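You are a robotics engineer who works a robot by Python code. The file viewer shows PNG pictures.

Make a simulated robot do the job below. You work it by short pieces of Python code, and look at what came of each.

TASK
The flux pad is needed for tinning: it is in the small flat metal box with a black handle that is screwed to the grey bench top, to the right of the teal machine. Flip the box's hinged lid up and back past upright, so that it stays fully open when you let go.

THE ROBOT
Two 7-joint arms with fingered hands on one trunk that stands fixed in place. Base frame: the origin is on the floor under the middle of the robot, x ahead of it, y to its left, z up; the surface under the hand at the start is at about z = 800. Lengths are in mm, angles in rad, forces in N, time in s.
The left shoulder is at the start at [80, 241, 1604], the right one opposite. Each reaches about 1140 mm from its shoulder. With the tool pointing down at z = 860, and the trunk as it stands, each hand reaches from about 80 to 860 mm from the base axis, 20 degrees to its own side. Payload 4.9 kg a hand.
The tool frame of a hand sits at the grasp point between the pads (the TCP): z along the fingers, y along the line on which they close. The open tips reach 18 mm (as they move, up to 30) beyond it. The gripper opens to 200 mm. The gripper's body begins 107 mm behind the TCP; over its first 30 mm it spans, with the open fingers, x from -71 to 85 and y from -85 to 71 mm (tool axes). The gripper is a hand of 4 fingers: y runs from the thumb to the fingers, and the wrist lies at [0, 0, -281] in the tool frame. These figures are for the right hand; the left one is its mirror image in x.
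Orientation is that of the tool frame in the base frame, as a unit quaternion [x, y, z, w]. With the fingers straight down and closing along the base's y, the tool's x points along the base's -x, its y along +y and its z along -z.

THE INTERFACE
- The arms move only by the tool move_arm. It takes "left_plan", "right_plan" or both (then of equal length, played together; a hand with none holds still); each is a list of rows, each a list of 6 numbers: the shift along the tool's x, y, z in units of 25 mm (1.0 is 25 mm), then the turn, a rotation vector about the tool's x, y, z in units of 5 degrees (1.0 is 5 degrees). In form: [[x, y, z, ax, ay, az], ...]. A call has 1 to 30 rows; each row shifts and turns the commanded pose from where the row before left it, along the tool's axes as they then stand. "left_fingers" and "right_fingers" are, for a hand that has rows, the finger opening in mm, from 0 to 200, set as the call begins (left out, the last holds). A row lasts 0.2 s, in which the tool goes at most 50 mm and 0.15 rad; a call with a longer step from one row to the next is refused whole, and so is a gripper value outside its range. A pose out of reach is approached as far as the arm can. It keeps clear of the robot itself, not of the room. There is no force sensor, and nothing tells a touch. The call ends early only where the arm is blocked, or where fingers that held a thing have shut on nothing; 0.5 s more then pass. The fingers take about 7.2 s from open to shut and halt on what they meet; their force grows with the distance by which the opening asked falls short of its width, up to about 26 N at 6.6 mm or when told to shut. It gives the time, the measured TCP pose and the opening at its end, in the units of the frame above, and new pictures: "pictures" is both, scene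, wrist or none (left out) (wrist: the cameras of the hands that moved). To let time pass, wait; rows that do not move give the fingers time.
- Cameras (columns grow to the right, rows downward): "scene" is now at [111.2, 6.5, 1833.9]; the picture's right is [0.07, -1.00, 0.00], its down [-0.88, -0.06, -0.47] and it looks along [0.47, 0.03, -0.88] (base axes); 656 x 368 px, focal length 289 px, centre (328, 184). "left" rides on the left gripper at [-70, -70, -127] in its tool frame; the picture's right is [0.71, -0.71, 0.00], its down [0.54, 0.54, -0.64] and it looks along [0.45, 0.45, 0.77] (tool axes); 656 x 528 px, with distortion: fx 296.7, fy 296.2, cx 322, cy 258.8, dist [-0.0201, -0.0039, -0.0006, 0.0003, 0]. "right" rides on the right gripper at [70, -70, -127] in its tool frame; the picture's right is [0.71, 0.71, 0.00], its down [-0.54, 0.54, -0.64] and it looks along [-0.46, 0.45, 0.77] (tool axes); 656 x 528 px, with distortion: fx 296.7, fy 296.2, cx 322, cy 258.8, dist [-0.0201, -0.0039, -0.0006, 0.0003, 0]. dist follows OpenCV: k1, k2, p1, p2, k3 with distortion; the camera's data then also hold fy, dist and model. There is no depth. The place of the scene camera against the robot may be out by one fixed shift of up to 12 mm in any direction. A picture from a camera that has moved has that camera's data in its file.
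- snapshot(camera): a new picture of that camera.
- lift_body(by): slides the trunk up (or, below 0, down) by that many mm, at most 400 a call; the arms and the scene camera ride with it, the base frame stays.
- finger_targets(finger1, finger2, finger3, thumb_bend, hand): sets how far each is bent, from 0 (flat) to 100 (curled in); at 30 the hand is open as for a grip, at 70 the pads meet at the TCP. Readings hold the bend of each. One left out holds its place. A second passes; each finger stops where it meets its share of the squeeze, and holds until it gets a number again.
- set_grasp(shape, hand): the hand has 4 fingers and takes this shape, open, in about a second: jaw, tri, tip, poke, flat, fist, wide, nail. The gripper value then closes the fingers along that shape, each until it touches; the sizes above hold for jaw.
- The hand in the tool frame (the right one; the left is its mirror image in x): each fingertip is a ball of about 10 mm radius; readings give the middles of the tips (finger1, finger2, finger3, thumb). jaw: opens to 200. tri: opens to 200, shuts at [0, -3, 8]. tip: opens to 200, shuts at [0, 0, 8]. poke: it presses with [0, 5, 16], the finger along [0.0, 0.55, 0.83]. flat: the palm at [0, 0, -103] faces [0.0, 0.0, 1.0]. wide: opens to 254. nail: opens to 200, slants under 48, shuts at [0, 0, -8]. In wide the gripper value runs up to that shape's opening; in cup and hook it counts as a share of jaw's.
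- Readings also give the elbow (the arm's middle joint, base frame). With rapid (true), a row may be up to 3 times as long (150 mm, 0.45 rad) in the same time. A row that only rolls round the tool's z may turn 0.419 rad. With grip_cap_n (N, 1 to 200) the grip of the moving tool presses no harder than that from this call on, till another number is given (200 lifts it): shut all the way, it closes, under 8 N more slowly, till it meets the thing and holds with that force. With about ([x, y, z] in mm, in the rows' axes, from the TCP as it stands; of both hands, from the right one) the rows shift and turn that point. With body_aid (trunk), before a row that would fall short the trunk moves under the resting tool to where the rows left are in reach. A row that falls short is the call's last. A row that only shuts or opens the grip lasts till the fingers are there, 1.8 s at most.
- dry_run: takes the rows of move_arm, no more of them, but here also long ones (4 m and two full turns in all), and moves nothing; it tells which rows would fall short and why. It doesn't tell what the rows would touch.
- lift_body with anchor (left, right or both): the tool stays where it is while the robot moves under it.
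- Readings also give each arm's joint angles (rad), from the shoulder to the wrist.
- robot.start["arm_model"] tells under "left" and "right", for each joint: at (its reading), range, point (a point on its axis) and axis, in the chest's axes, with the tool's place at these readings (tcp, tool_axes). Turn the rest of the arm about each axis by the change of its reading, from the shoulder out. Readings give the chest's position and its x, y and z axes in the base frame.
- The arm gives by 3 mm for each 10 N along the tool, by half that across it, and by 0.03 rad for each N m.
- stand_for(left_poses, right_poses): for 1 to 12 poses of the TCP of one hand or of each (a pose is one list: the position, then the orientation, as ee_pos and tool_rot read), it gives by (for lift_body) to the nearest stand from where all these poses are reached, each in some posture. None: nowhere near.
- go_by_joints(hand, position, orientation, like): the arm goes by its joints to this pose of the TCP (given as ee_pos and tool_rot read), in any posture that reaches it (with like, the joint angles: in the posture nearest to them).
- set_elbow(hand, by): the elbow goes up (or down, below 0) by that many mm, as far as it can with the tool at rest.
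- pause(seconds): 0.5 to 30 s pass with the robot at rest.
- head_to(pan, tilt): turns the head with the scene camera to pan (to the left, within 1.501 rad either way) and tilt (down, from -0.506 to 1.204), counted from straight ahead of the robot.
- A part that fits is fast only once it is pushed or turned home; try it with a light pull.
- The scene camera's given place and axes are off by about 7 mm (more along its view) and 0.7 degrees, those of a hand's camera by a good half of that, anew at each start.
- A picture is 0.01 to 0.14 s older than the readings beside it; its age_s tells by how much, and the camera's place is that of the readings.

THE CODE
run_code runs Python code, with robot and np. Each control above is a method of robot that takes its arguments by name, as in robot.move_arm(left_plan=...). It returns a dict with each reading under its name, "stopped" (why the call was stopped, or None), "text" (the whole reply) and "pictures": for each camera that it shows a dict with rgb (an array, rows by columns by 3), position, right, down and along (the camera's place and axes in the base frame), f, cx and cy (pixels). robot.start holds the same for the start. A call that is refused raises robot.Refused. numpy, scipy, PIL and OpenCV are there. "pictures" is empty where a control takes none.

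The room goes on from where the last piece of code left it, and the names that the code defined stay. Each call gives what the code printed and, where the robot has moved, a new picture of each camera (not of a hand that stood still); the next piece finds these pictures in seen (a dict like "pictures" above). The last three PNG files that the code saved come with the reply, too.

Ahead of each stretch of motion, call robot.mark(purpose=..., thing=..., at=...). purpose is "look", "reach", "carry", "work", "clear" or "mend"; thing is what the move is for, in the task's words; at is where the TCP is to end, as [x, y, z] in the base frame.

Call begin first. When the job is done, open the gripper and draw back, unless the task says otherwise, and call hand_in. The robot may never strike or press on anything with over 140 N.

Request:
begin()

```text
The code runs in /workdir/runs/start0.
t: 0.0
left_ee_pos: [609.8, 399.1, 1034.3]
left_tool_rot: [0.0, 1.0, 0.0, -0.001]
left_width: 199.9
left_shape: jaw
left_bend: [30.0, 30.0, 30.0, 30.0]
left_fingertips: [[-109.9, 0.4, 7.8], [0.2, 110.1, 8.3], [110.3, -0.5, 7.7], [0.5, -110.1, 7.8]]
left_joint angles: [0.202, 0.264, 0.106, 1.74, -0.03, -2.0, 1.253]
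left_elbow: [234.0, 274.9, 1184.3]
right_ee_pos: [671.8, -88.4, 1070.4]
right_tool_rot: [0.0, 1.0, 0.0, 0.0]
right_width: 199.6
right_shape: jaw
right_bend: [30.0, 30.0, 30.0, 30.0]
right_fingertips: [[109.6, -0.2, 8.7], [-0.5, 108.8, 7.5], [-109.2, -0.1, 8.2], [0.1, -110.3, 7.6]]
right_joint angles: [0.044, 0.436, -0.401, 1.611, 0.182, -2.005, -1.169]
right_elbow: [303.9, -231.8, 1215.3]
trunk travel left (down, up): [-622.0, 218.0]
chest position: [6.5, 0.6, 1604.1]
chest axes: [[1.0, 0.0002, -0.0041], [-0.0002, 1.0, -0.0008], [0.0041, 0.0008, 1.0]]
head pan, tilt: [0.068, 1.082]
at 0 s; pictures: scene, right, left
```

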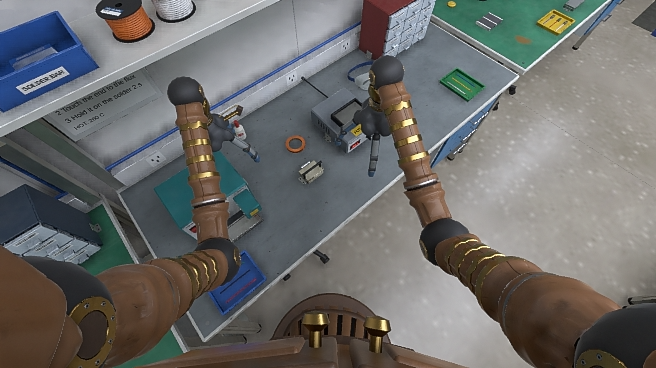

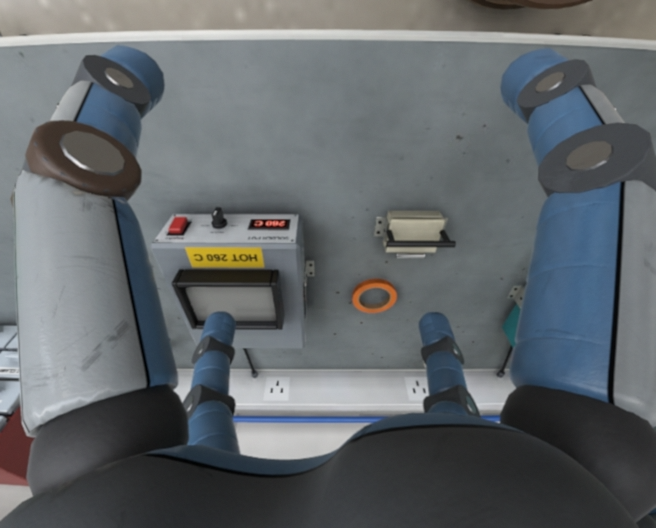

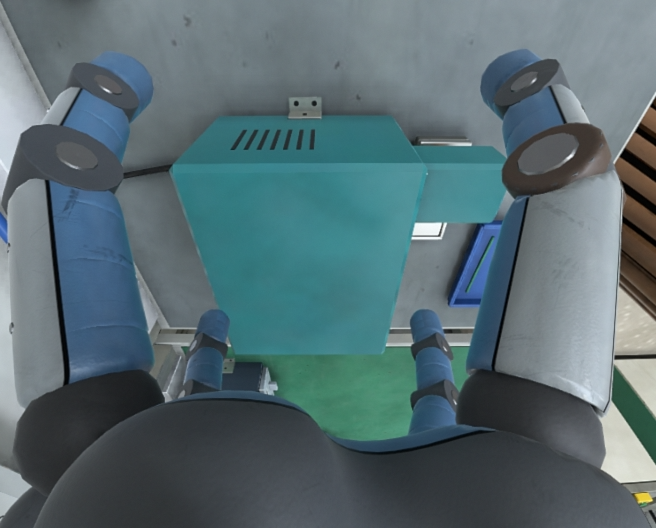

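```python
from PIL import Image
import cv2
print(robot.start.keys())
P=robot.start['pictures']
for k,v in P.items():
    print(k,{a:b for a,b in v.items() if a!='rgb'})
def crop(p,box,s,name):
    im=Image.fromarray(np.asarray(p['rgb']).astype('uint8')).crop(box)
    im=im.resize((im.width*s,im.height*s),Image.BICUBIC); im.save(name)
crop(P['scene'],(280,140,350,200),12,'a.png')
crop(P['right'],(360,190,480,280),8,'b.png')
print(robot.start['arm_model'])
```

```text
dict_keys(['stopped', 'text', 't', 'left_ee_pos', 'left_tool_rot', 'left_width', 'left_shape', 'left_bend', 'left_fingertips', 'left_joint angles', 'left_elbow', 'right_ee_pos', 'right_tool_rot', 'right_width', 'right_shape', 'right_bend', 'right_fingertips', 'right_joint angles', 'right_elbow', 'trunk travel left (down, up)', 'chest position', 'chest axes', 'head pan, tilt', 'pictures', 'arm_model'])
scene {'position': array([ 111.2,    6.5, 1833.9]), 'right': array([ 6.830e-02, -9.977e-01,  5.000e-04]), 'down': array([-0.8827, -0.0607, -0.4661]), 'along': array([ 0.465 ,  0.0314, -0.8848]), 'f': 289.0, 'cx': 328.0, 'cy': 184.0, 'age_s': 0.114}
right {'position': array([ 603.1, -157.2, 1196.3]), 'right': array([-7.067e-01,  7.075e-01,  2.000e-04]), 'down': array([0.5425, 0.5417, 0.6421]), 'along': array([ 0.4542,  0.4539, -0.7666]), 'f': 296.7, 'cx': 322.0, 'cy': 258.8, 'fy': 296.2, 'dist': array([-0.0201, -0.0039, -0.0006,  0.0003,  0.    ]), 'model': 'radial', 'age_s': 0.131}
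left {'position': array([ 679.5,  329.2, 1160.6]), 'right': array([-0.7064, -0.7078,  0.0029]), 'down': array([-0.5403,  0.542 ,  0.6437]), 'along': array([-0.4572,  0.4532, -0.7652]), 'f': 296.7, 'cx': 322.0, 'cy': 258.8, 'fy': 296.2, 'dist': array([-0.0201, -0.0039, -0.0006,  0.0003,  0.    ]), 'model': 'radial', 'age_s': 0.107}
{'left': {'at': [0.20246, 0.2632, 0.10594, 1.74062, -0.02932, -1.99927, 1.25367], 'range': [[-1.8675, 1.8675], [-1.15192, 2.16421], [-2.56563, 2.56563], [0.03491, 2.56563], [-2.86234, 2.86234], [-2.00713, 2.00713], [-3.00197, 3.00197]], 'point': [[73.0, 239.6, 110.9], [73.4, 239.7, 0.6], [108.1, 246.8, -128.8], [227.2, 275.7, -419.8], [357.9, 317.4, -401.6], [599.7, 396.9, -283.2], [600.2, 397.0, -353.2]], 'axis': [[-0.0041, -0.0008, 1.0], [0.2012, -0.9796, 0.0001], [-0.2588, -0.0531, 0.9645], [0.3, -0.9535, 0.028], [-0.8613, -0.2833, -0.4219], [0.3119, -0.9501, 0.0014], [-0.0071, -0.0008, 1.0]], 'slides': [False, False, False, False, False, False, False], 'tcp': [601.7, 397.1, -563.9], 'tool_axes': [[-1.0, -0.0001, -0.0071], [-0.0001, 1.0, 0.0008], [0.0071, 0.0008, -1.0]]}, 'right': {'at': [0.04346, 0.43563, -0.4009, 1.61076, 0.18151, -2.00626, -1.16955], 'range': [[-1.8675, 1.8675], [-1.15192, 2.16421], [-2.56563, 2.56563], [0.03491, 2.56563], [-2.86234, 2.86234], [-2.00713, 2.00713], [-3.00197, 3.00197]], 'point': [[73.0, -242.3, 110.6], [73.4, -242.2, 0.3], [130.5, -244.5, -121.1], [298.7, -235.4, -388.2], [427.6, -188.8, -368.4], [661.0, -89.5, -248.3], [661.5, -89.4, -318.3]], 'axis': [[0.0041, 0.0008, -1.0], [-0.0434, -0.9991, -0.0009], [0.4252, -0.0176, -0.9049], [0.313, -0.9353, 0.1653], [0.8316, 0.3539, 0.4281], [0.3906, -0.9206, 0.0022], [0.0072, 0.0007, -1.0]], 'slides': [False, False, False, False, False, False, False], 'tcp': [663.0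, -89.3, -529.0], 'tool_axes': [[-1.0, -0.0001, -0.0072], [-0.0001, 1.0, 0.0007], [0.0072, 0.0007, -1.0]]}}
at 0 s; pictures: a.png, b.png
```

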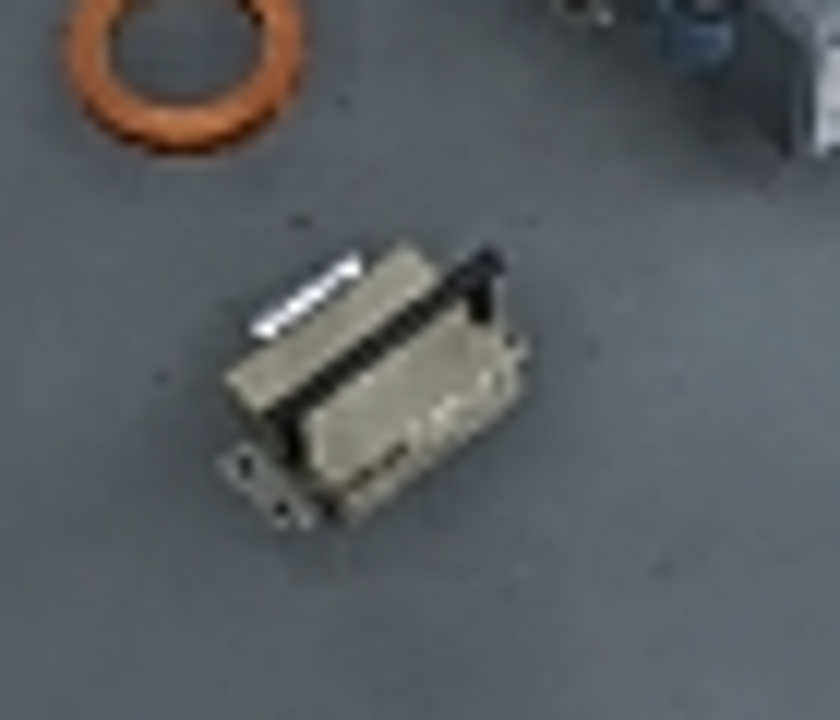

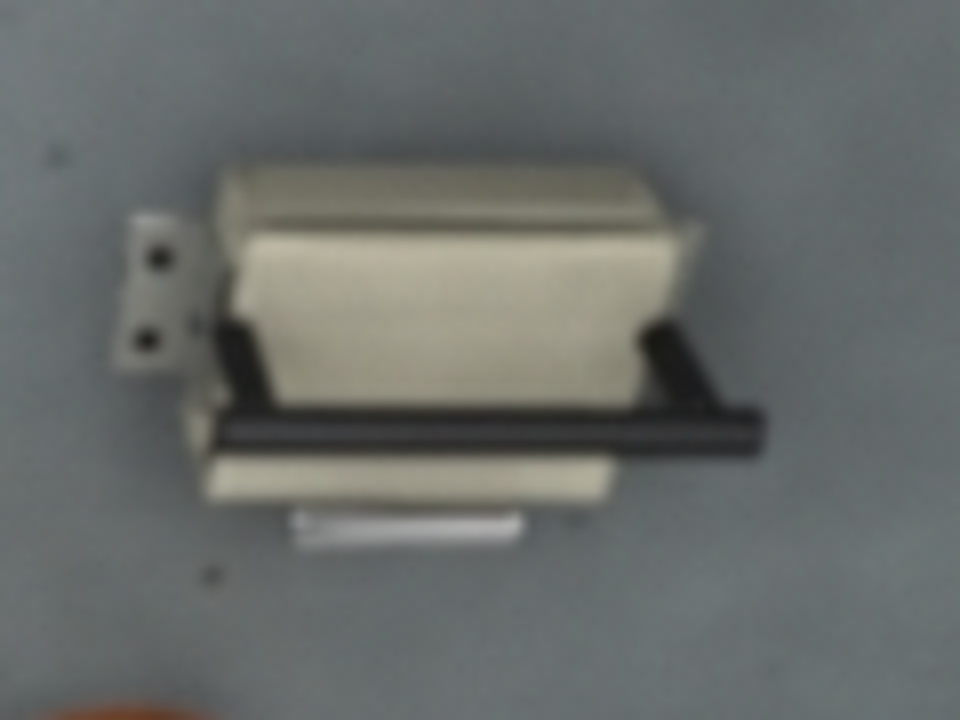

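```python
def ray(p,u,v):
    if 'dist' in p and p['dist'] is not None:
        K=np.array([[p['f'],0,p['cx']],[0,p.get('fy',p['f']),p['cy']],[0,0,1]])
        x,y=cv2.undistortPoints(np.array([[[u,v]]],float),K,np.array(p['dist']))[0,0]
    else:
        x,y=(u-p['cx'])/p['f'],(v-p['cy'])/p['f']
    d=x*np.array(p['right'])+y*np.array(p['down'])+np.array(p['along'])
    return np.array(p['position'],float),d/np.linalg.norm(d)
def tri(obs):
    A=np.zeros((3,3));b=np.zeros(3);R=[]
    for p,u,v in obs:
        o,d=ray(p,u,v);M=np.eye(3)-np.outer(d,d);A+=M;b+=M@o;R.append((o,M))
    X=np.linalg.solve(A,b)
    return X,[round(float(np.linalg.norm(M@(X-o))),1) for o,M in R]
def onz(p,u,v,z):
    o,d=ray(p,u,v);return o+d*(z-o[2])/d[2]
def proj(p,X):
    X=np.atleast_2d(np.array(X,float))-p['position']
    C=np.stack([X@p['right'],X@p['down'],X@p['along']],1)
    K=np.array([[p['f'],0,p['cx']],[0,p.get('fy',p['f']),p['cy']],[0,0,1]])
    uv,_=cv2.projectPoints(C,np.zeros(3),np.zeros(3),K,np.array(p.get('dist',np.zeros(5)),float))
    return uv[:,0]
np.set_printoptions(precision=1,suppress=True)
S=lambda u,v:(P['scene'],280+u/12-.5,140+v/12-.5)
Rr=lambda u,v:(P['right'],360+u/8-.5,190+v/8-.5)
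pts={'barR':((495,257),(218,432)),'barL':((268,422),(765,432)),'hingeR':((360,263),(293,528)),'hingeL':((253,332),(523,526)),
'lidbackR':((410,240),(205,499)),'lidbackL':((224,377),(609,499)),'lidfrontL':((325,492),(678,236)),'lidfrontR':((505,355),(250,236)),'postR':((478,315),(235,328)),'postL':((297,457),(655,335))}
for k,(a,b) in pts.items(): print(k,*tri([S(*a),Rr(*b)]))
print('ring',tri([(P['scene'],295.2,143.4),(P['right'],374.5,296.5)]))
for k,uv in {'scr1':(160,257),'scr2':(146,340),'botR':(225,170),'botL':(640,170)}.items():print(k,onz(*Rr(*uv),800))
crop(P['scene'],(200,60,440,260),4,'a.png')
```

```text
barR [712.6  75.3 877.1] [1.1, 1.1]
barL [647.2 142.3 875.5] [1.0, 1.0]
hingeR [724.7 122.3 850.5] [0.3, 0.3]
hingeL [695.  154.6 849.4] [1.4, 1.4]
lidbackR [733.6 106.  850.3] [1.6, 1.6]
lidbackL [680.  163.1 845.9] [0.7, 0.7]
lidfrontL [641.6 125.5 840. ] [1.7, 1.7]
lidfrontR [695.3  70.7 842.3] [2.2, 2.2]
postR [707.2  80.8 847.7] [1.9, 1.9]
postL [653.5 136.5 844.1] [0.2, 0.2]
ring (array([821. , 193.8, 827.9]), [3.2, 3.2])
scr1 [719.6  87.5 800. ]
scr2 [733.9 101.3 800. ]
botR [698.5  80.6 800. ]
botL [641.9 137.1 800. ]
at 0 s; pictures: a.png
```

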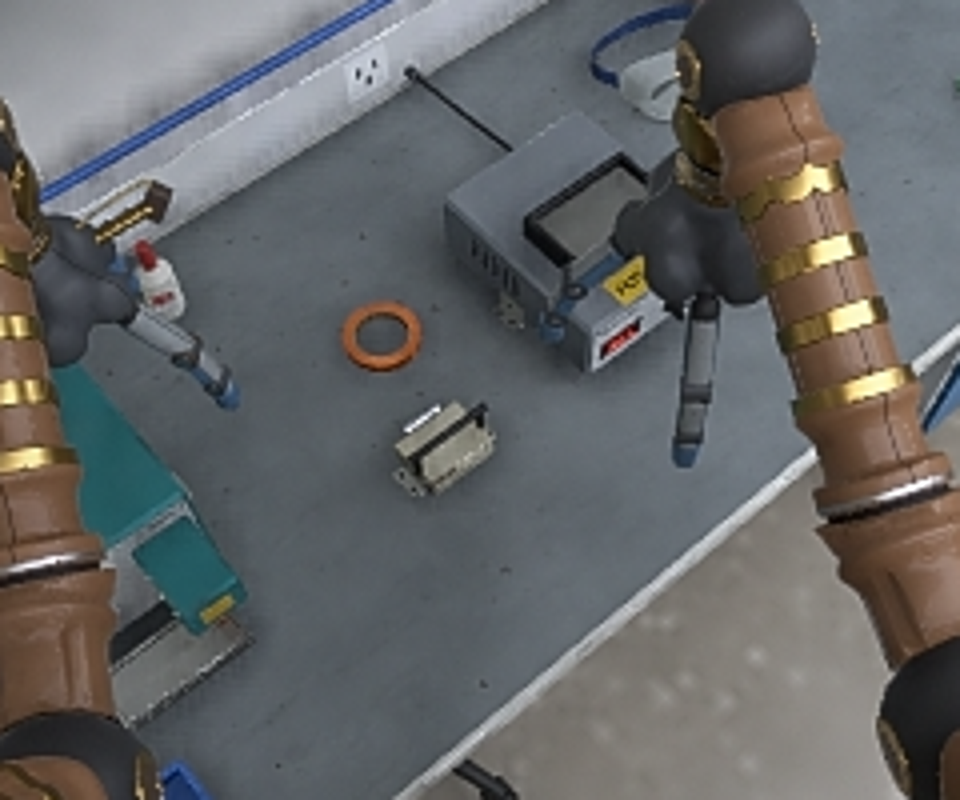

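```python
def avg(cam,n=6):
    L=[robot.snapshot(camera=cam) for _ in range(n)]
    L=[l['pictures'][cam] if 'pictures' in l else l for l in L]
    p=dict(L[-1]);p['rgb']=np.mean([l['rgb'] for l in L],0);return p
R0=avg('right');L0=avg('left');S0=avg('scene')
print(R0['position'],L0['position'],S0['position'])
crop(R0,(495,275,535,315),16,'a.png')
crop(L0,(280,85,330,125),16,'b.png')
crop(R0,(365,200,465,270),10,'c.png')
```

```text
[ 603.1 -157.2 1196.3] [ 679.5  329.2 1160.6] [ 111.2    6.5 1833.9]
at 0 s; pictures: a.png, b.png, c.png
```

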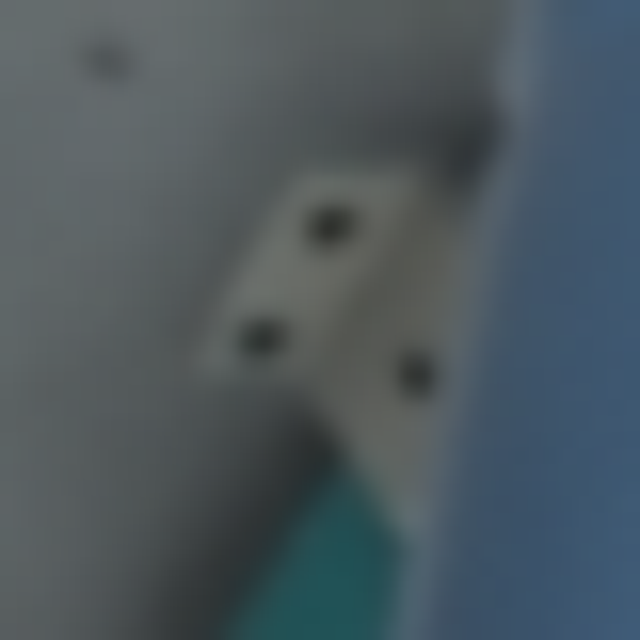

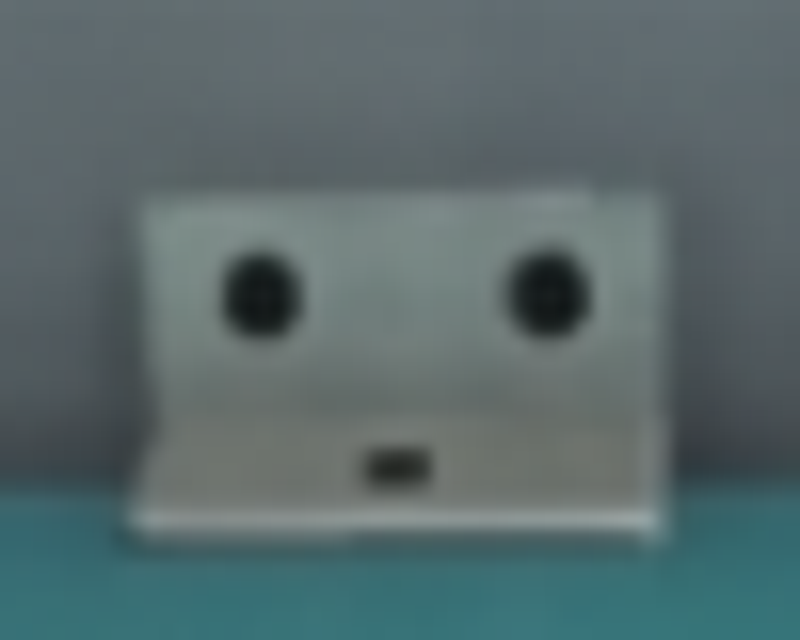

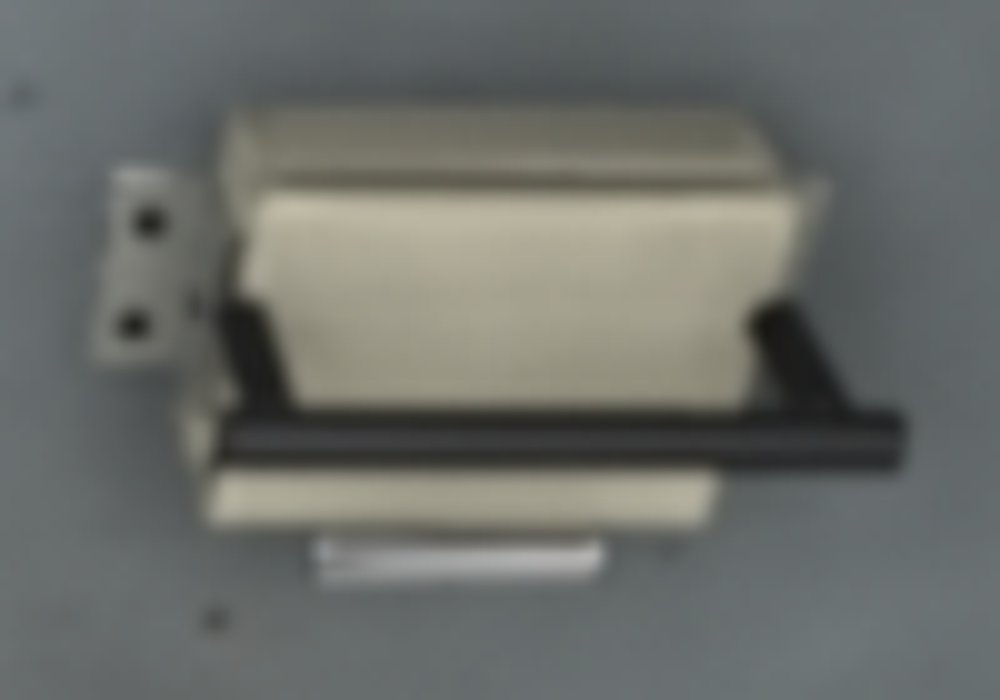

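```python
from scipy.spatial.transform import Rotation as Rot
for a,b in [((330,226),(549,295)),((262,338),(261,295)),((416,373),(397,468))]:
    print(tri([(R0,495+a[0]/16-.5,275+a[1]/16-.5),(L0,280+b[0]/16-.5,85+b[1]/16-.5)]))
# bench edge, wall, solder pot
for uv in [(50,42),(300,36),(600,44),(260,370),(400,370),(303,347)]: print(uv,onz(R0,*uv,800))
print('pot corner',tri([(R0,299,250),(S0,200+587/4,60+335/4)]))
def rows_to(p0,q0,poses):
    rows=[];p=np.array(p0,float);R=Rot.from_quat(q0)
    for pn,Rn in poses:
        rows.append(list(R.inv().apply(np.array(pn)-p)/25)+list(np.degrees((R.inv()*Rn).as_rotvec())/5))
        p=np.array(pn,float);R=Rn
    return [[float(x) for x in r] for r in rows]
def line(p0,q0,p1,R1,n,ease=True):
    R0_=Rot.from_quat(q0);rv=(R0_.inv()*R1).as_rotvec();out=[]
    for i in range(1,n+1):
        s=i/n
        if ease: s=.5*s+.5*(3*s*s-2*s**3)
        out.append((np.array(p0)+(np.array(p1)-np.array(p0))*s,R0_*Rot.from_rotvec(rv*s)))
    return out
Rg=Rot.from_euler('z',45,degrees=True)*Rot.from_quat([0,1,0,0])
st=robot.start
rows=rows_to(st['right_ee_pos'],st['right_tool_rot'],line(st['right_ee_pos'],st['right_tool_rot'],[685,115,960],Rg,16)+[([685,115,875],Rg),([715,145,900],Rg),([750,180,865],Rg)])
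print(robot.dry_run(right_plan=rows)['text'])
```

```text
(array([629.4, 389.7, 802.4]), [0.9, 0.9])
(array([643.4, 403.7, 802.1]), [0.9, 0.9])
(array([631.2, 402.2, 816.8]), [0.9, 0.9])
(50, 42) [ 829.2 -357.   800. ]
(300, 36) [ 632.9 -160.9  800. ]
(600, 44) [399.5  75.8 800. ]
(260, 370) [1213.1  228.   800. ]
(400, 370) [960.1 481.7 800. ]
(303, 347) [1059.1  235.8  800. ]
pot corner (array([777.1, -21.1, 915.5]), [1.9, 1.9])
right hand would fall short: row 19 (row 19: the arm is stretched; short by 51.0 mm and 0.0 rad; the last pose is in reach with the trunk moved by -150.0 mm; with body_aid the robot looks for a place from which the rows are in reach)
right fingertips at the last pose, as now bent (base frame): [[672.0, 103.0, 857.0], [672.0, 257.0, 857.0], [826.0, 257.0, 857.0], [827.0, 102.0, 857.0]]
at 0 s; pictures: scene
```

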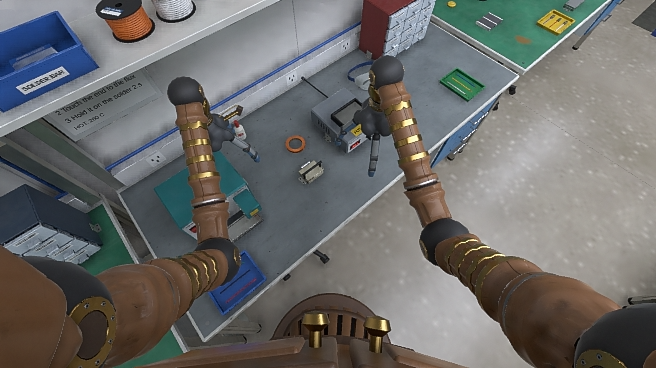

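```python
B=np.array([1,1,0])/2**.5; A=np.array([-1,1,0])/2**.5; Z=np.array([0,0,1.])
def onpl(p,u,v,n,c):
    o,d=ray(p,u,v);return o+d*(c-o@n)/(d@n)
def baz(X): return np.array([X@B,X@A,X[2]])
Rc=lambda u,v:(R0,365+u/10-.5,200+v/10-.5)
print('front bottom',baz(onz(*Rc(235,105),800)),baz(onz(*Rc(745,108),800)))
print('screws',baz(onz(*Rc(149,221),802)),baz(onz(*Rc(133,325),802)))
print('lid front',baz(onpl(*Rc(262,193),B,551)),baz(onpl(*Rc(800,195),B,551)))
for z in (825,830): print('lid back',baz(onz(*Rc(207,524),z)),baz(onz(*Rc(708,524),z)),'hinge',baz(onz(*Rc(317,560),z)),baz(onz(*Rc(603,560),z)),'post',baz(onz(*Rc(242,315),z)),baz(onz(*Rc(770,315),z)))
for z in (855,860,865): print('bar',baz(onz(*Rc(222,439),z)),baz(onz(*Rc(906,441),z)))
a0=onz(L0,300,116,800)@A
print('teal',a0,baz(onpl(L0,172,166,A,a0)),baz(onpl(L0,424,166,A,a0)))
rows=rows_to(st['left_ee_pos'],st['left_tool_rot'],line(st['left_ee_pos'],st['left_tool_rot'],[685,120,960],Rg,16)+[([685,120,865],Rg),([715,150,890],Rg),([750,185,860],Rg)])
print(robot.dry_run(left_plan=rows)['text'])
```

```text
front bottom [ 549.6 -436.5  800. ] [ 550.  -357.9  800. ]
screws [ 569.4 -447.6  802. ] [ 589.2 -447.7  802. ]
lid front [ 551.  -436.2  822.9] [ 551.  -356.5  823.3]
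lid back [ 612.  -436.4  825. ] [ 612.  -355.8  825. ] hinge [ 619.4 -417.6  825. ] [ 619.5 -371.1  825. ] post [ 571.4 -436.6  825. ] [ 571.4 -356.3  825. ]
lid back [ 608.  -437.8  830. ] [ 608.  -358.2  830. ] hinge [ 615.3 -419.2  830. ] [ 615.4 -373.3  830. ] post [ 567.9 -438.   830. ] [ 567.9 -358.7  830. ]
bar [ 572.3 -444.6  855. ] [ 572.7 -345.5  855. ]
bar [ 568.5 -445.9  860. ] [ 568.9 -348.3  860. ]
bar [ 564.8 -447.3  865. ] [ 565.2 -351.1  865. ]
teal -156.19692058396606 [ 828.3 -156.2  940.3] [ 634.1 -156.2  941. ]
every row is in reach
left fingertips at the last pose, as now bent (base frame): [[827.0, 262.0, 853.0], [672.0, 262.0, 853.0], [672.0, 106.0, 853.0], [828.0, 106.0, 853.0]]
at 0 s; pictures: scene
```

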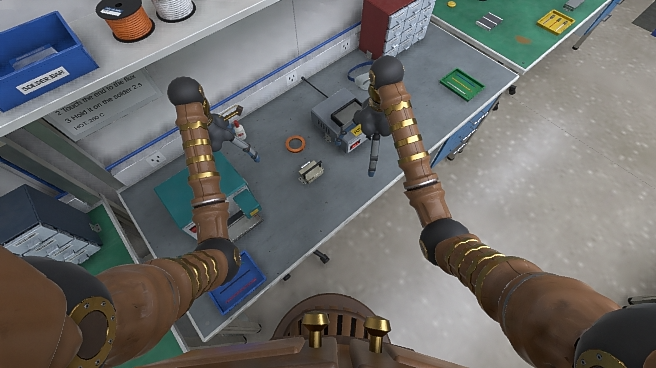

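```python
def W(b,a,z): return b*B+a*A+z*Z
tgt=W(571,-396,925)
robot.mark(purpose='reach',thing='black handle of the flux box lid',at=[float(x) for x in W(571,-396,863)])
r=robot.set_grasp(shape='tip',hand='left')
print(r['left_fingertips'],r['left_bend'])
p0=np.array(r['left_ee_pos']);R0_=Rot.from_quat(r['left_tool_rot']);rv=(R0_.inv()*Rg).as_rotvec()
sm=lambda s:(lambda t:3*t*t-2*t**3)(min(max(s,0),1))
poses=[];n=15
for i in range(1,n+1):
    s=i/n
    p=p0+(tgt-p0)*np.array([sm(s/.93),sm(s/.93),sm((s-.35)/.65)])
    poses.append((p,R0_*Rot.from_rotvec(rv*sm(s/.7))))
r=robot.move_arm(left_plan=rows_to(p0,r['left_tool_rot'],poses),left_fingers=122,pictures='none')
print(r['text'])
```

```text
[[-143.8, 0.6, -11.7], [0.2, 110.1, 8.3], [144.1, -0.1, -11.9], [0.5, -110.1, 7.8]] [0.0, 30.0, 0.0, 30.0]
t: 4.8
left_ee_pos: [683.4, 123.3, 924.8]
left_tool_rot: [-0.383, 0.924, -0.001, 0.001]
left_width: 121.5
left_shape: tip
left_bend: [0.0, 46.0, 0.0, 46.0]
left_fingertips: [[-144.2, -0.2, -10.6], [-0.8, 69.7, 8.1], [144.2, -0.8, -11.6], [-0.6, -71.1, 8.2]]
left_joint angles: [-0.265, 0.356, 0.101, 1.339, -0.035, -1.688, 2.522]
left_elbow: [267.5, 195.9, 1198.0]
right_ee_pos: [672.3, -89.2, 1069.9]
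right_tool_rot: [0.0, 1.0, 0.0, 0.0]
right_width: 199.6
right_shape: jaw
right_bend: [30.0, 30.0, 30.0, 30.0]
right_fingertips: [[109.6, -0.2, 8.7], [-0.5, 108.8, 7.5], [-109.2, -0.1, 8.2], [0.1, -110.3, 7.6]]
right_joint angles: [0.044, 0.436, -0.401, 1.611, 0.182, -2.007, -1.169]
right_elbow: [305.2, -236.3, 1215.9]
left joints allow a turn about the tool's z of: [6.283, -0.524]
trunk travel left (down, up): [-622.0, 218.0]
chest position: [6.2, -0.4, 1603.6]
chest axes: [[1.0, 0.0, -0.0044], [0.0, 1.0, 0.0], [0.0044, 0.0, 1.0]]
head pan, tilt: [0.068, 1.082]
at 5 s; pictures: scene, left
```

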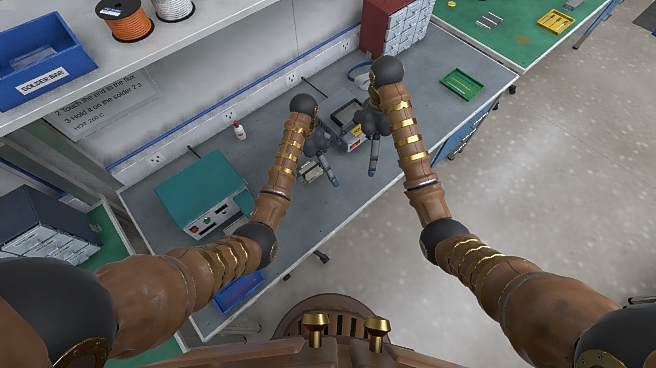

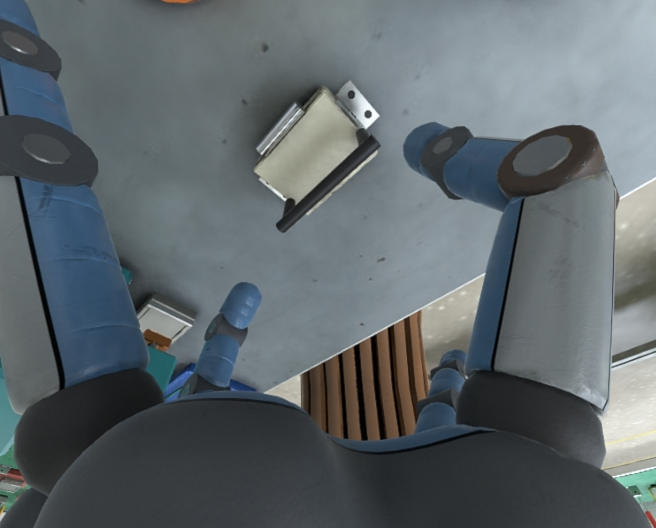

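```python
L1=avg('left');R1=avg('right');r1=r
crop(L1,(240,70,390,240),6,'a.png')
crop(R1,(330,130,560,360),4,'b.png')
print({a:b for a,b in L1.items() if a!='rgb'})
```

```text
{'position': array([ 781.1,  122.6, 1052. ]), 'right': array([-0., -1., -0.]), 'down': array([-0.8,  0. ,  0.6]), 'along': array([-0.6,  0. , -0.8]), 'f': 296.7, 'cx': 322.0, 'cy': 258.8, 'fy': 296.2, 'dist': array([-0., -0., -0.,  0.,  0.]), 'model': 'radial', 'age_s': 0.124}
at 5 s; pictures: a.png, b.png
```

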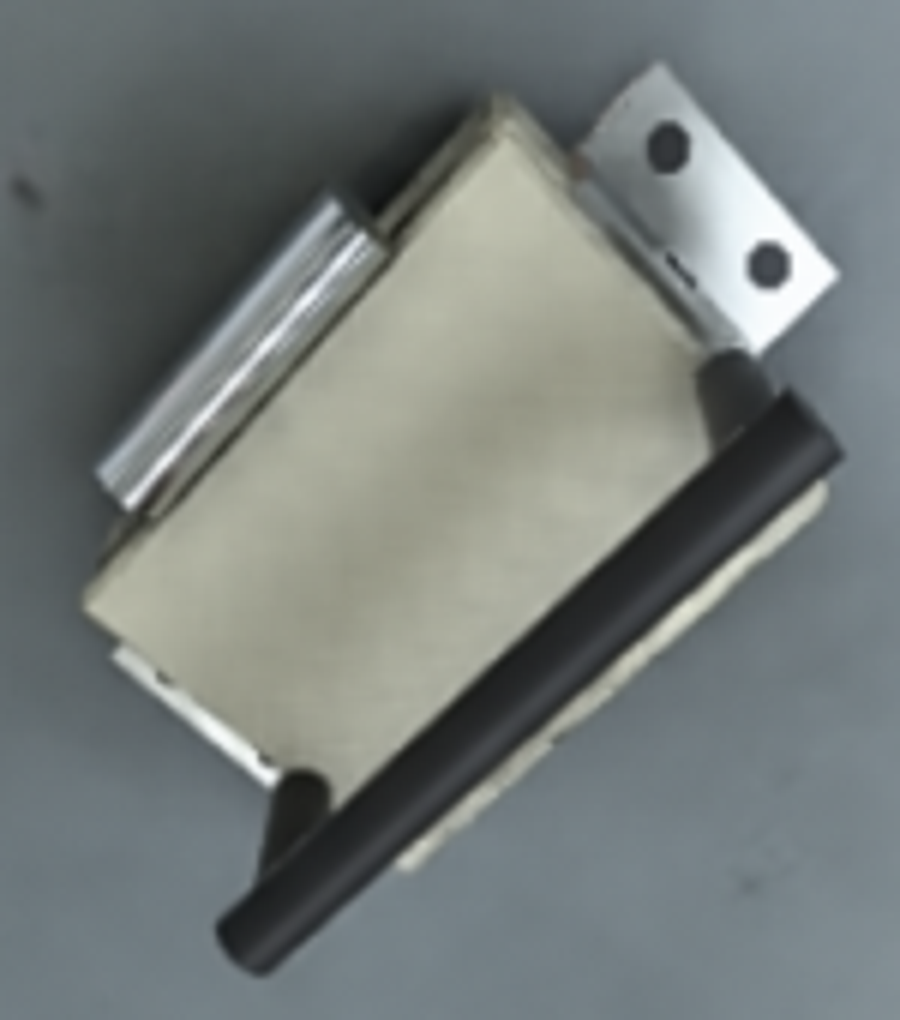

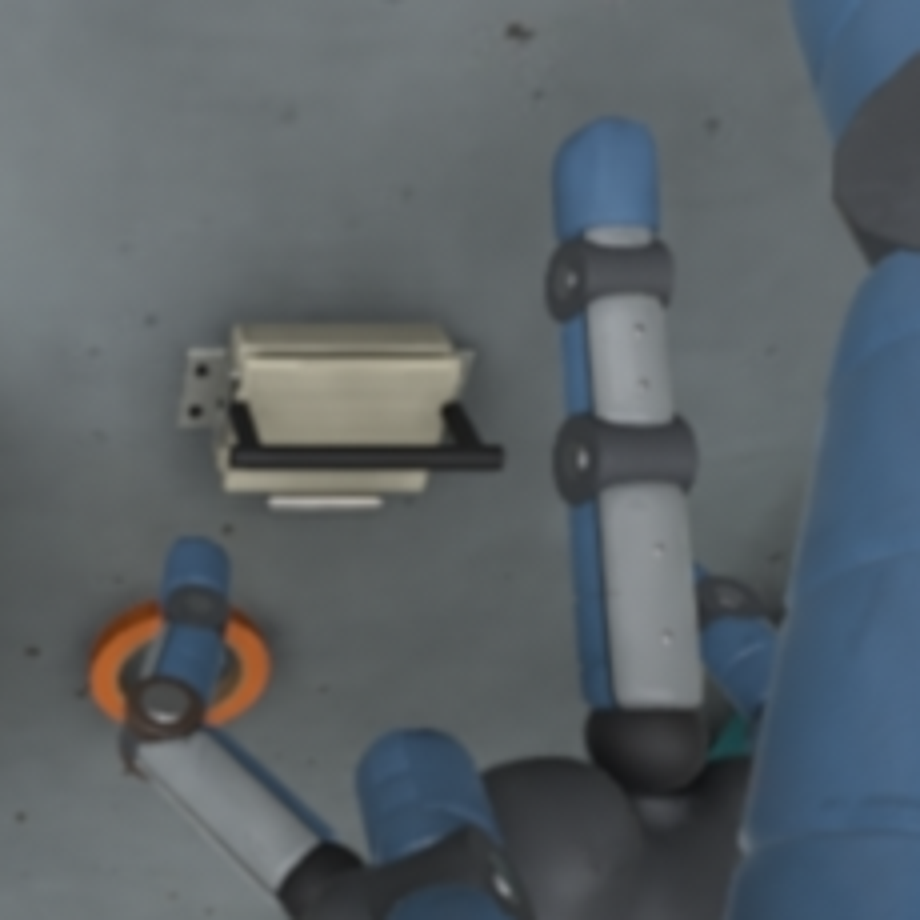

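```python
Lc=lambda u,v:(L1,240+u/6-.5,70+v/6-.5)
pts={'barR':((816,421),(222,439)),'barL':((241,950),(906,441)),'hingeR':((352,208),(317,562)),'hingeL':((113,490),(603,560)),
'scr1':((769,264),(149,221)),'scr2':((668,146),(133,325)),'lidbackR':((508,132),(207,524)),'lidbackL':((86,606),(708,524)),'lidfrontL':((408,872),(800,195)),'lidfrontR':((832,497),(262,193)),'spot':((24,190),(215,620))}
for k,(a,b) in pts.items():
    X,e=tri([Lc(*a),Rc(*b)]);print(k,baz(X),e)
def tips(r): return np.array(r['left_ee_pos'])+Rot.from_quat(r['left_tool_rot']).apply(r['left_fingertips'])
T=tips(r1);print([baz(t) for t in T])
def overlay(p,Xs,name,box=None,s=2,rad=10):
    im=cv2.resize(np.asarray(p['rgb']).astype('uint8'),None,fx=s,fy=s,interpolation=cv2.INTER_CUBIC)
    for X in Xs:
        d=X-p['position'];d/=np.linalg.norm(d);e1=np.cross(d,[1,0.3,0]);e1/=np.linalg.norm(e1);e2=np.cross(d,e1)
        c=[X+rad*(np.cos(t)*e1+np.sin(t)*e2) for t in np.linspace(0,2*np.pi,40)]
        uv=((proj(p,c)+.5)*s).astype(np.int32);cv2.polylines(im,[uv],True,(255,0,0),1)
        cv2.circle(im,tuple(int(x) for x in (proj(p,X)[0]+.5)*s),2,(255,255,0),-1)
    im=Image.fromarray(im)
    if box: im=im.crop([x*s for x in box])
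    im.save(name)
overlay(L1,T,'a.png',(180,70,500,400),3)
overlay(R1,T,'b.png',(330,130,560,360),4)
```

```text
barR [ 570.3 -445.3  857.7] [0.0, 0.0]
barL [ 570.  -348.4  858. ] [1.1, 1.1]
hingeR [ 616.3 -419.4  829.3] [0.5, 0.5]
hingeL [ 615.8 -373.8  829.2] [0.8, 0.8]
scr1 [ 570.3 -447.4  800.6] [0.2, 0.2]
scr2 [ 590.1 -447.4  800.7] [0.0, 0.0]
lidbackR [ 609.2 -437.6  828.5] [0.2, 0.2]
lidbackL [ 608.9 -358.5  828.5] [0.9, 0.9]
lidfrontL [ 549.8 -357.8  825.1] [0.3, 0.3]
lidfrontR [ 549.7 -437.1  825. ] [0.2, 0.2]
spot [ 643.5 -411.1  818.3] [18.7, 18.7]
[array([ 714.6, -396.2,  935.6]), array([ 571.2, -326.4,  916.5]), array([ 426.2, -396.9,  936.2]), array([ 571.1, -467.2,  916.8])]
at 5 s; pictures: a.png, b.png
```

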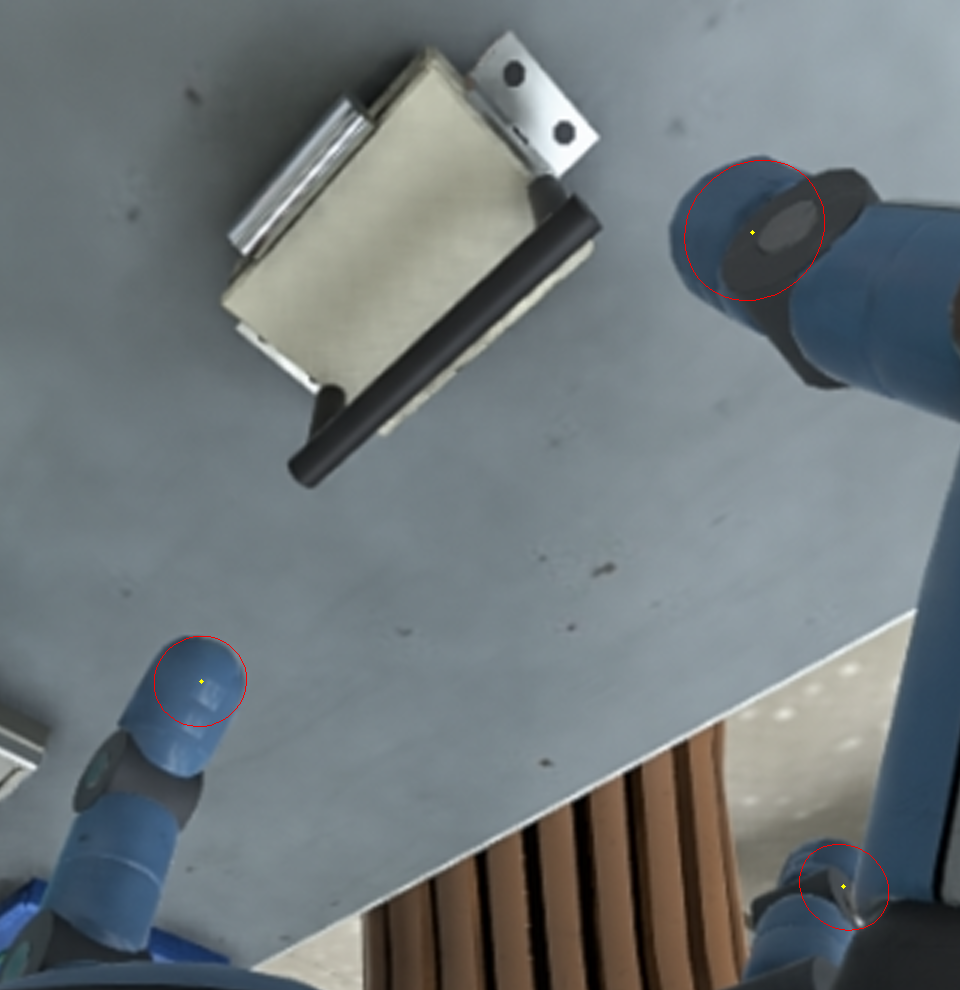

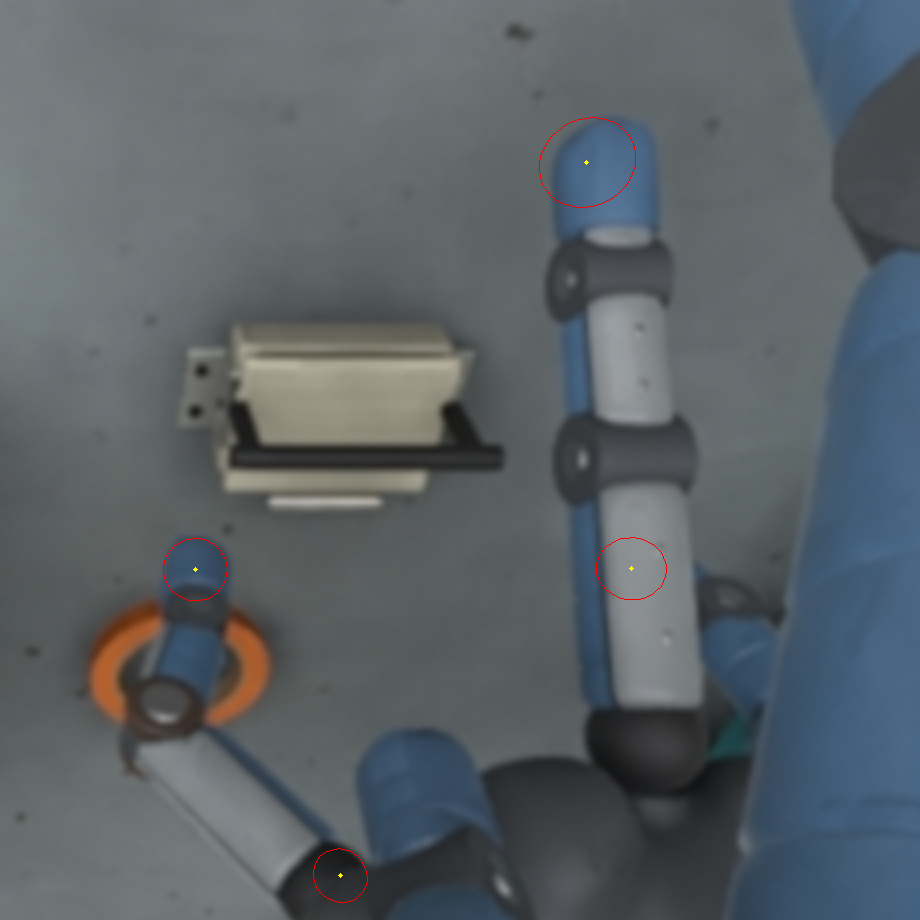

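```python
G=W(570.2,-396.6,865.3)
robot.mark(purpose='reach',thing='black handle of the flux box lid',at=[float(x) for x in G])
cmd_p=tgt.copy();qg=Rg.as_quat()
r=robot.move_arm(left_plan=rows_to(cmd_p,qg,line(cmd_p,qg,G,Rg,6)),left_fingers=112,pictures='none');cmd_p=G.copy()
print(r['stopped'],baz(np.array(r['left_ee_pos'])),r['left_width'],[baz(t) for t in tips(r)])
L2=avg('left',3);R2=avg('right',3)
bar=[W(570.2,-445.3-10,858),W(570.2,-348.4+10,858)]
overlay(L2,bar,'a.png',(200,70,500,370),3)
overlay(R2,bar,'b.png',(340,180,500,300),6)
```

```text
None [ 570.3 -396.3  865.3] 111.6 [array([ 716.2, -396.3,  879.5]), array([ 570. , -331.6,  857.5]), array([ 424.5, -396.1,  878.8]), array([ 570.2, -462.2,  857.5])]
at 6 s; pictures: scene, left, a.png, b.png
```

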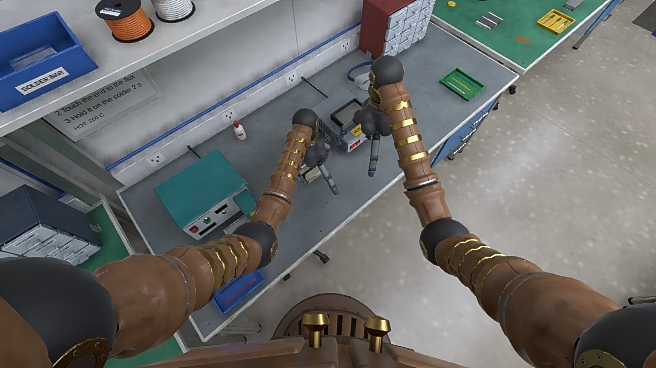

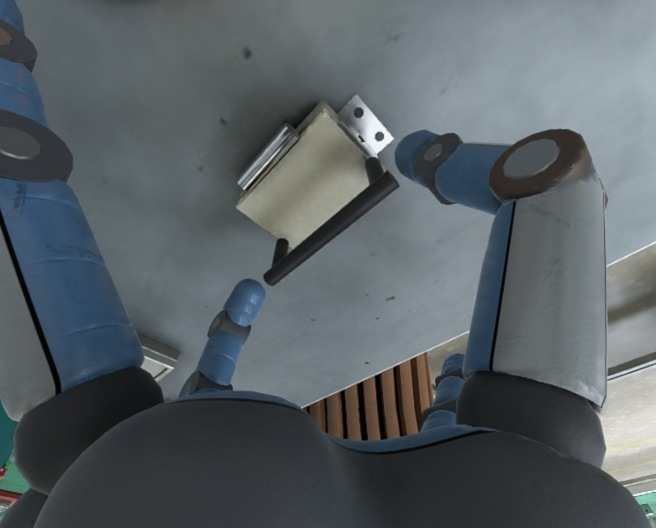

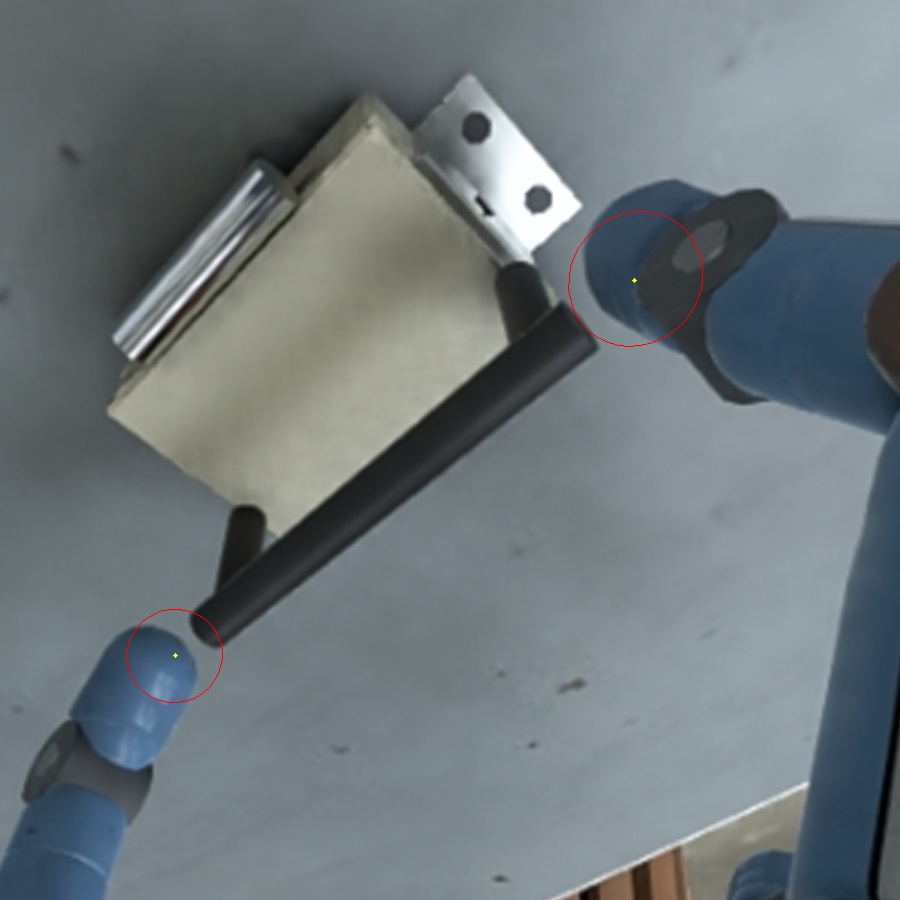

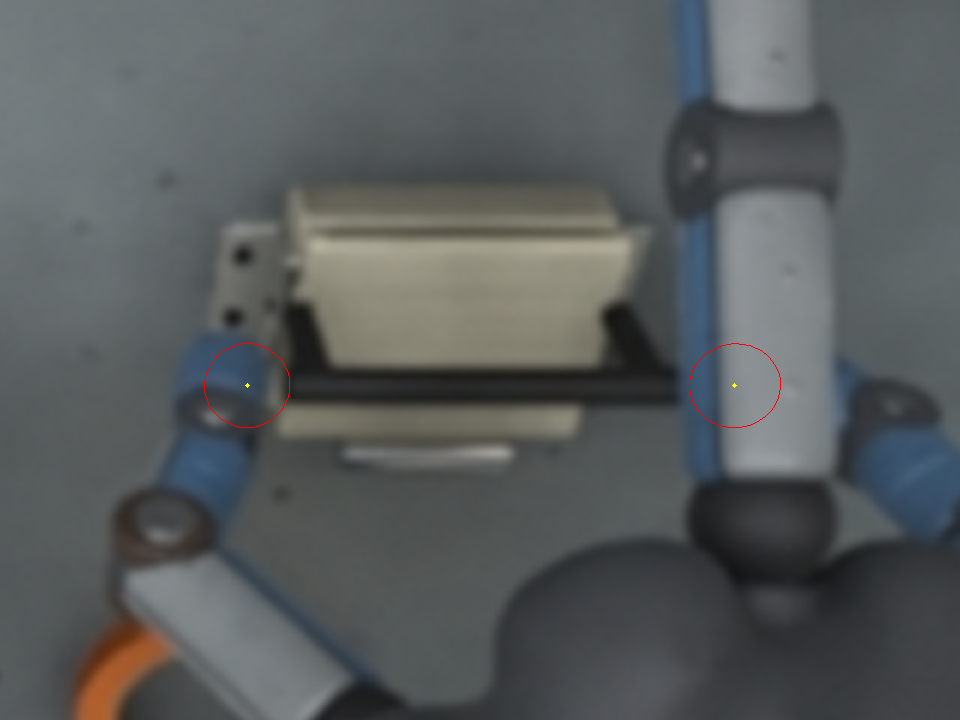

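```python
r=robot.move_arm(left_plan=[[0]*6],left_fingers=85,grip_cap_n=10,pictures='none')
print(r['stopped'],r['t'],baz(np.array(r['left_ee_pos'])),r['left_width'],[baz(t) for t in tips(r)])
L3=avg('left',3);R3=avg('right',3)
overlay(L3,bar,'a.png',(200,70,500,370),3)
overlay(R3,bar,'b.png',(340,180,500,300),6)
```

```text
None 8.0 [ 570.5 -397.3  866.4] 93.7 [array([ 696.6, -397.8,  866.9]), array([ 570.8, -343.6,  858.9]), array([ 445. , -397.3,  866. ]), array([ 570.2, -453.9,  858.5])]
at 8 s; pictures: scene, left, a.png, b.png
```

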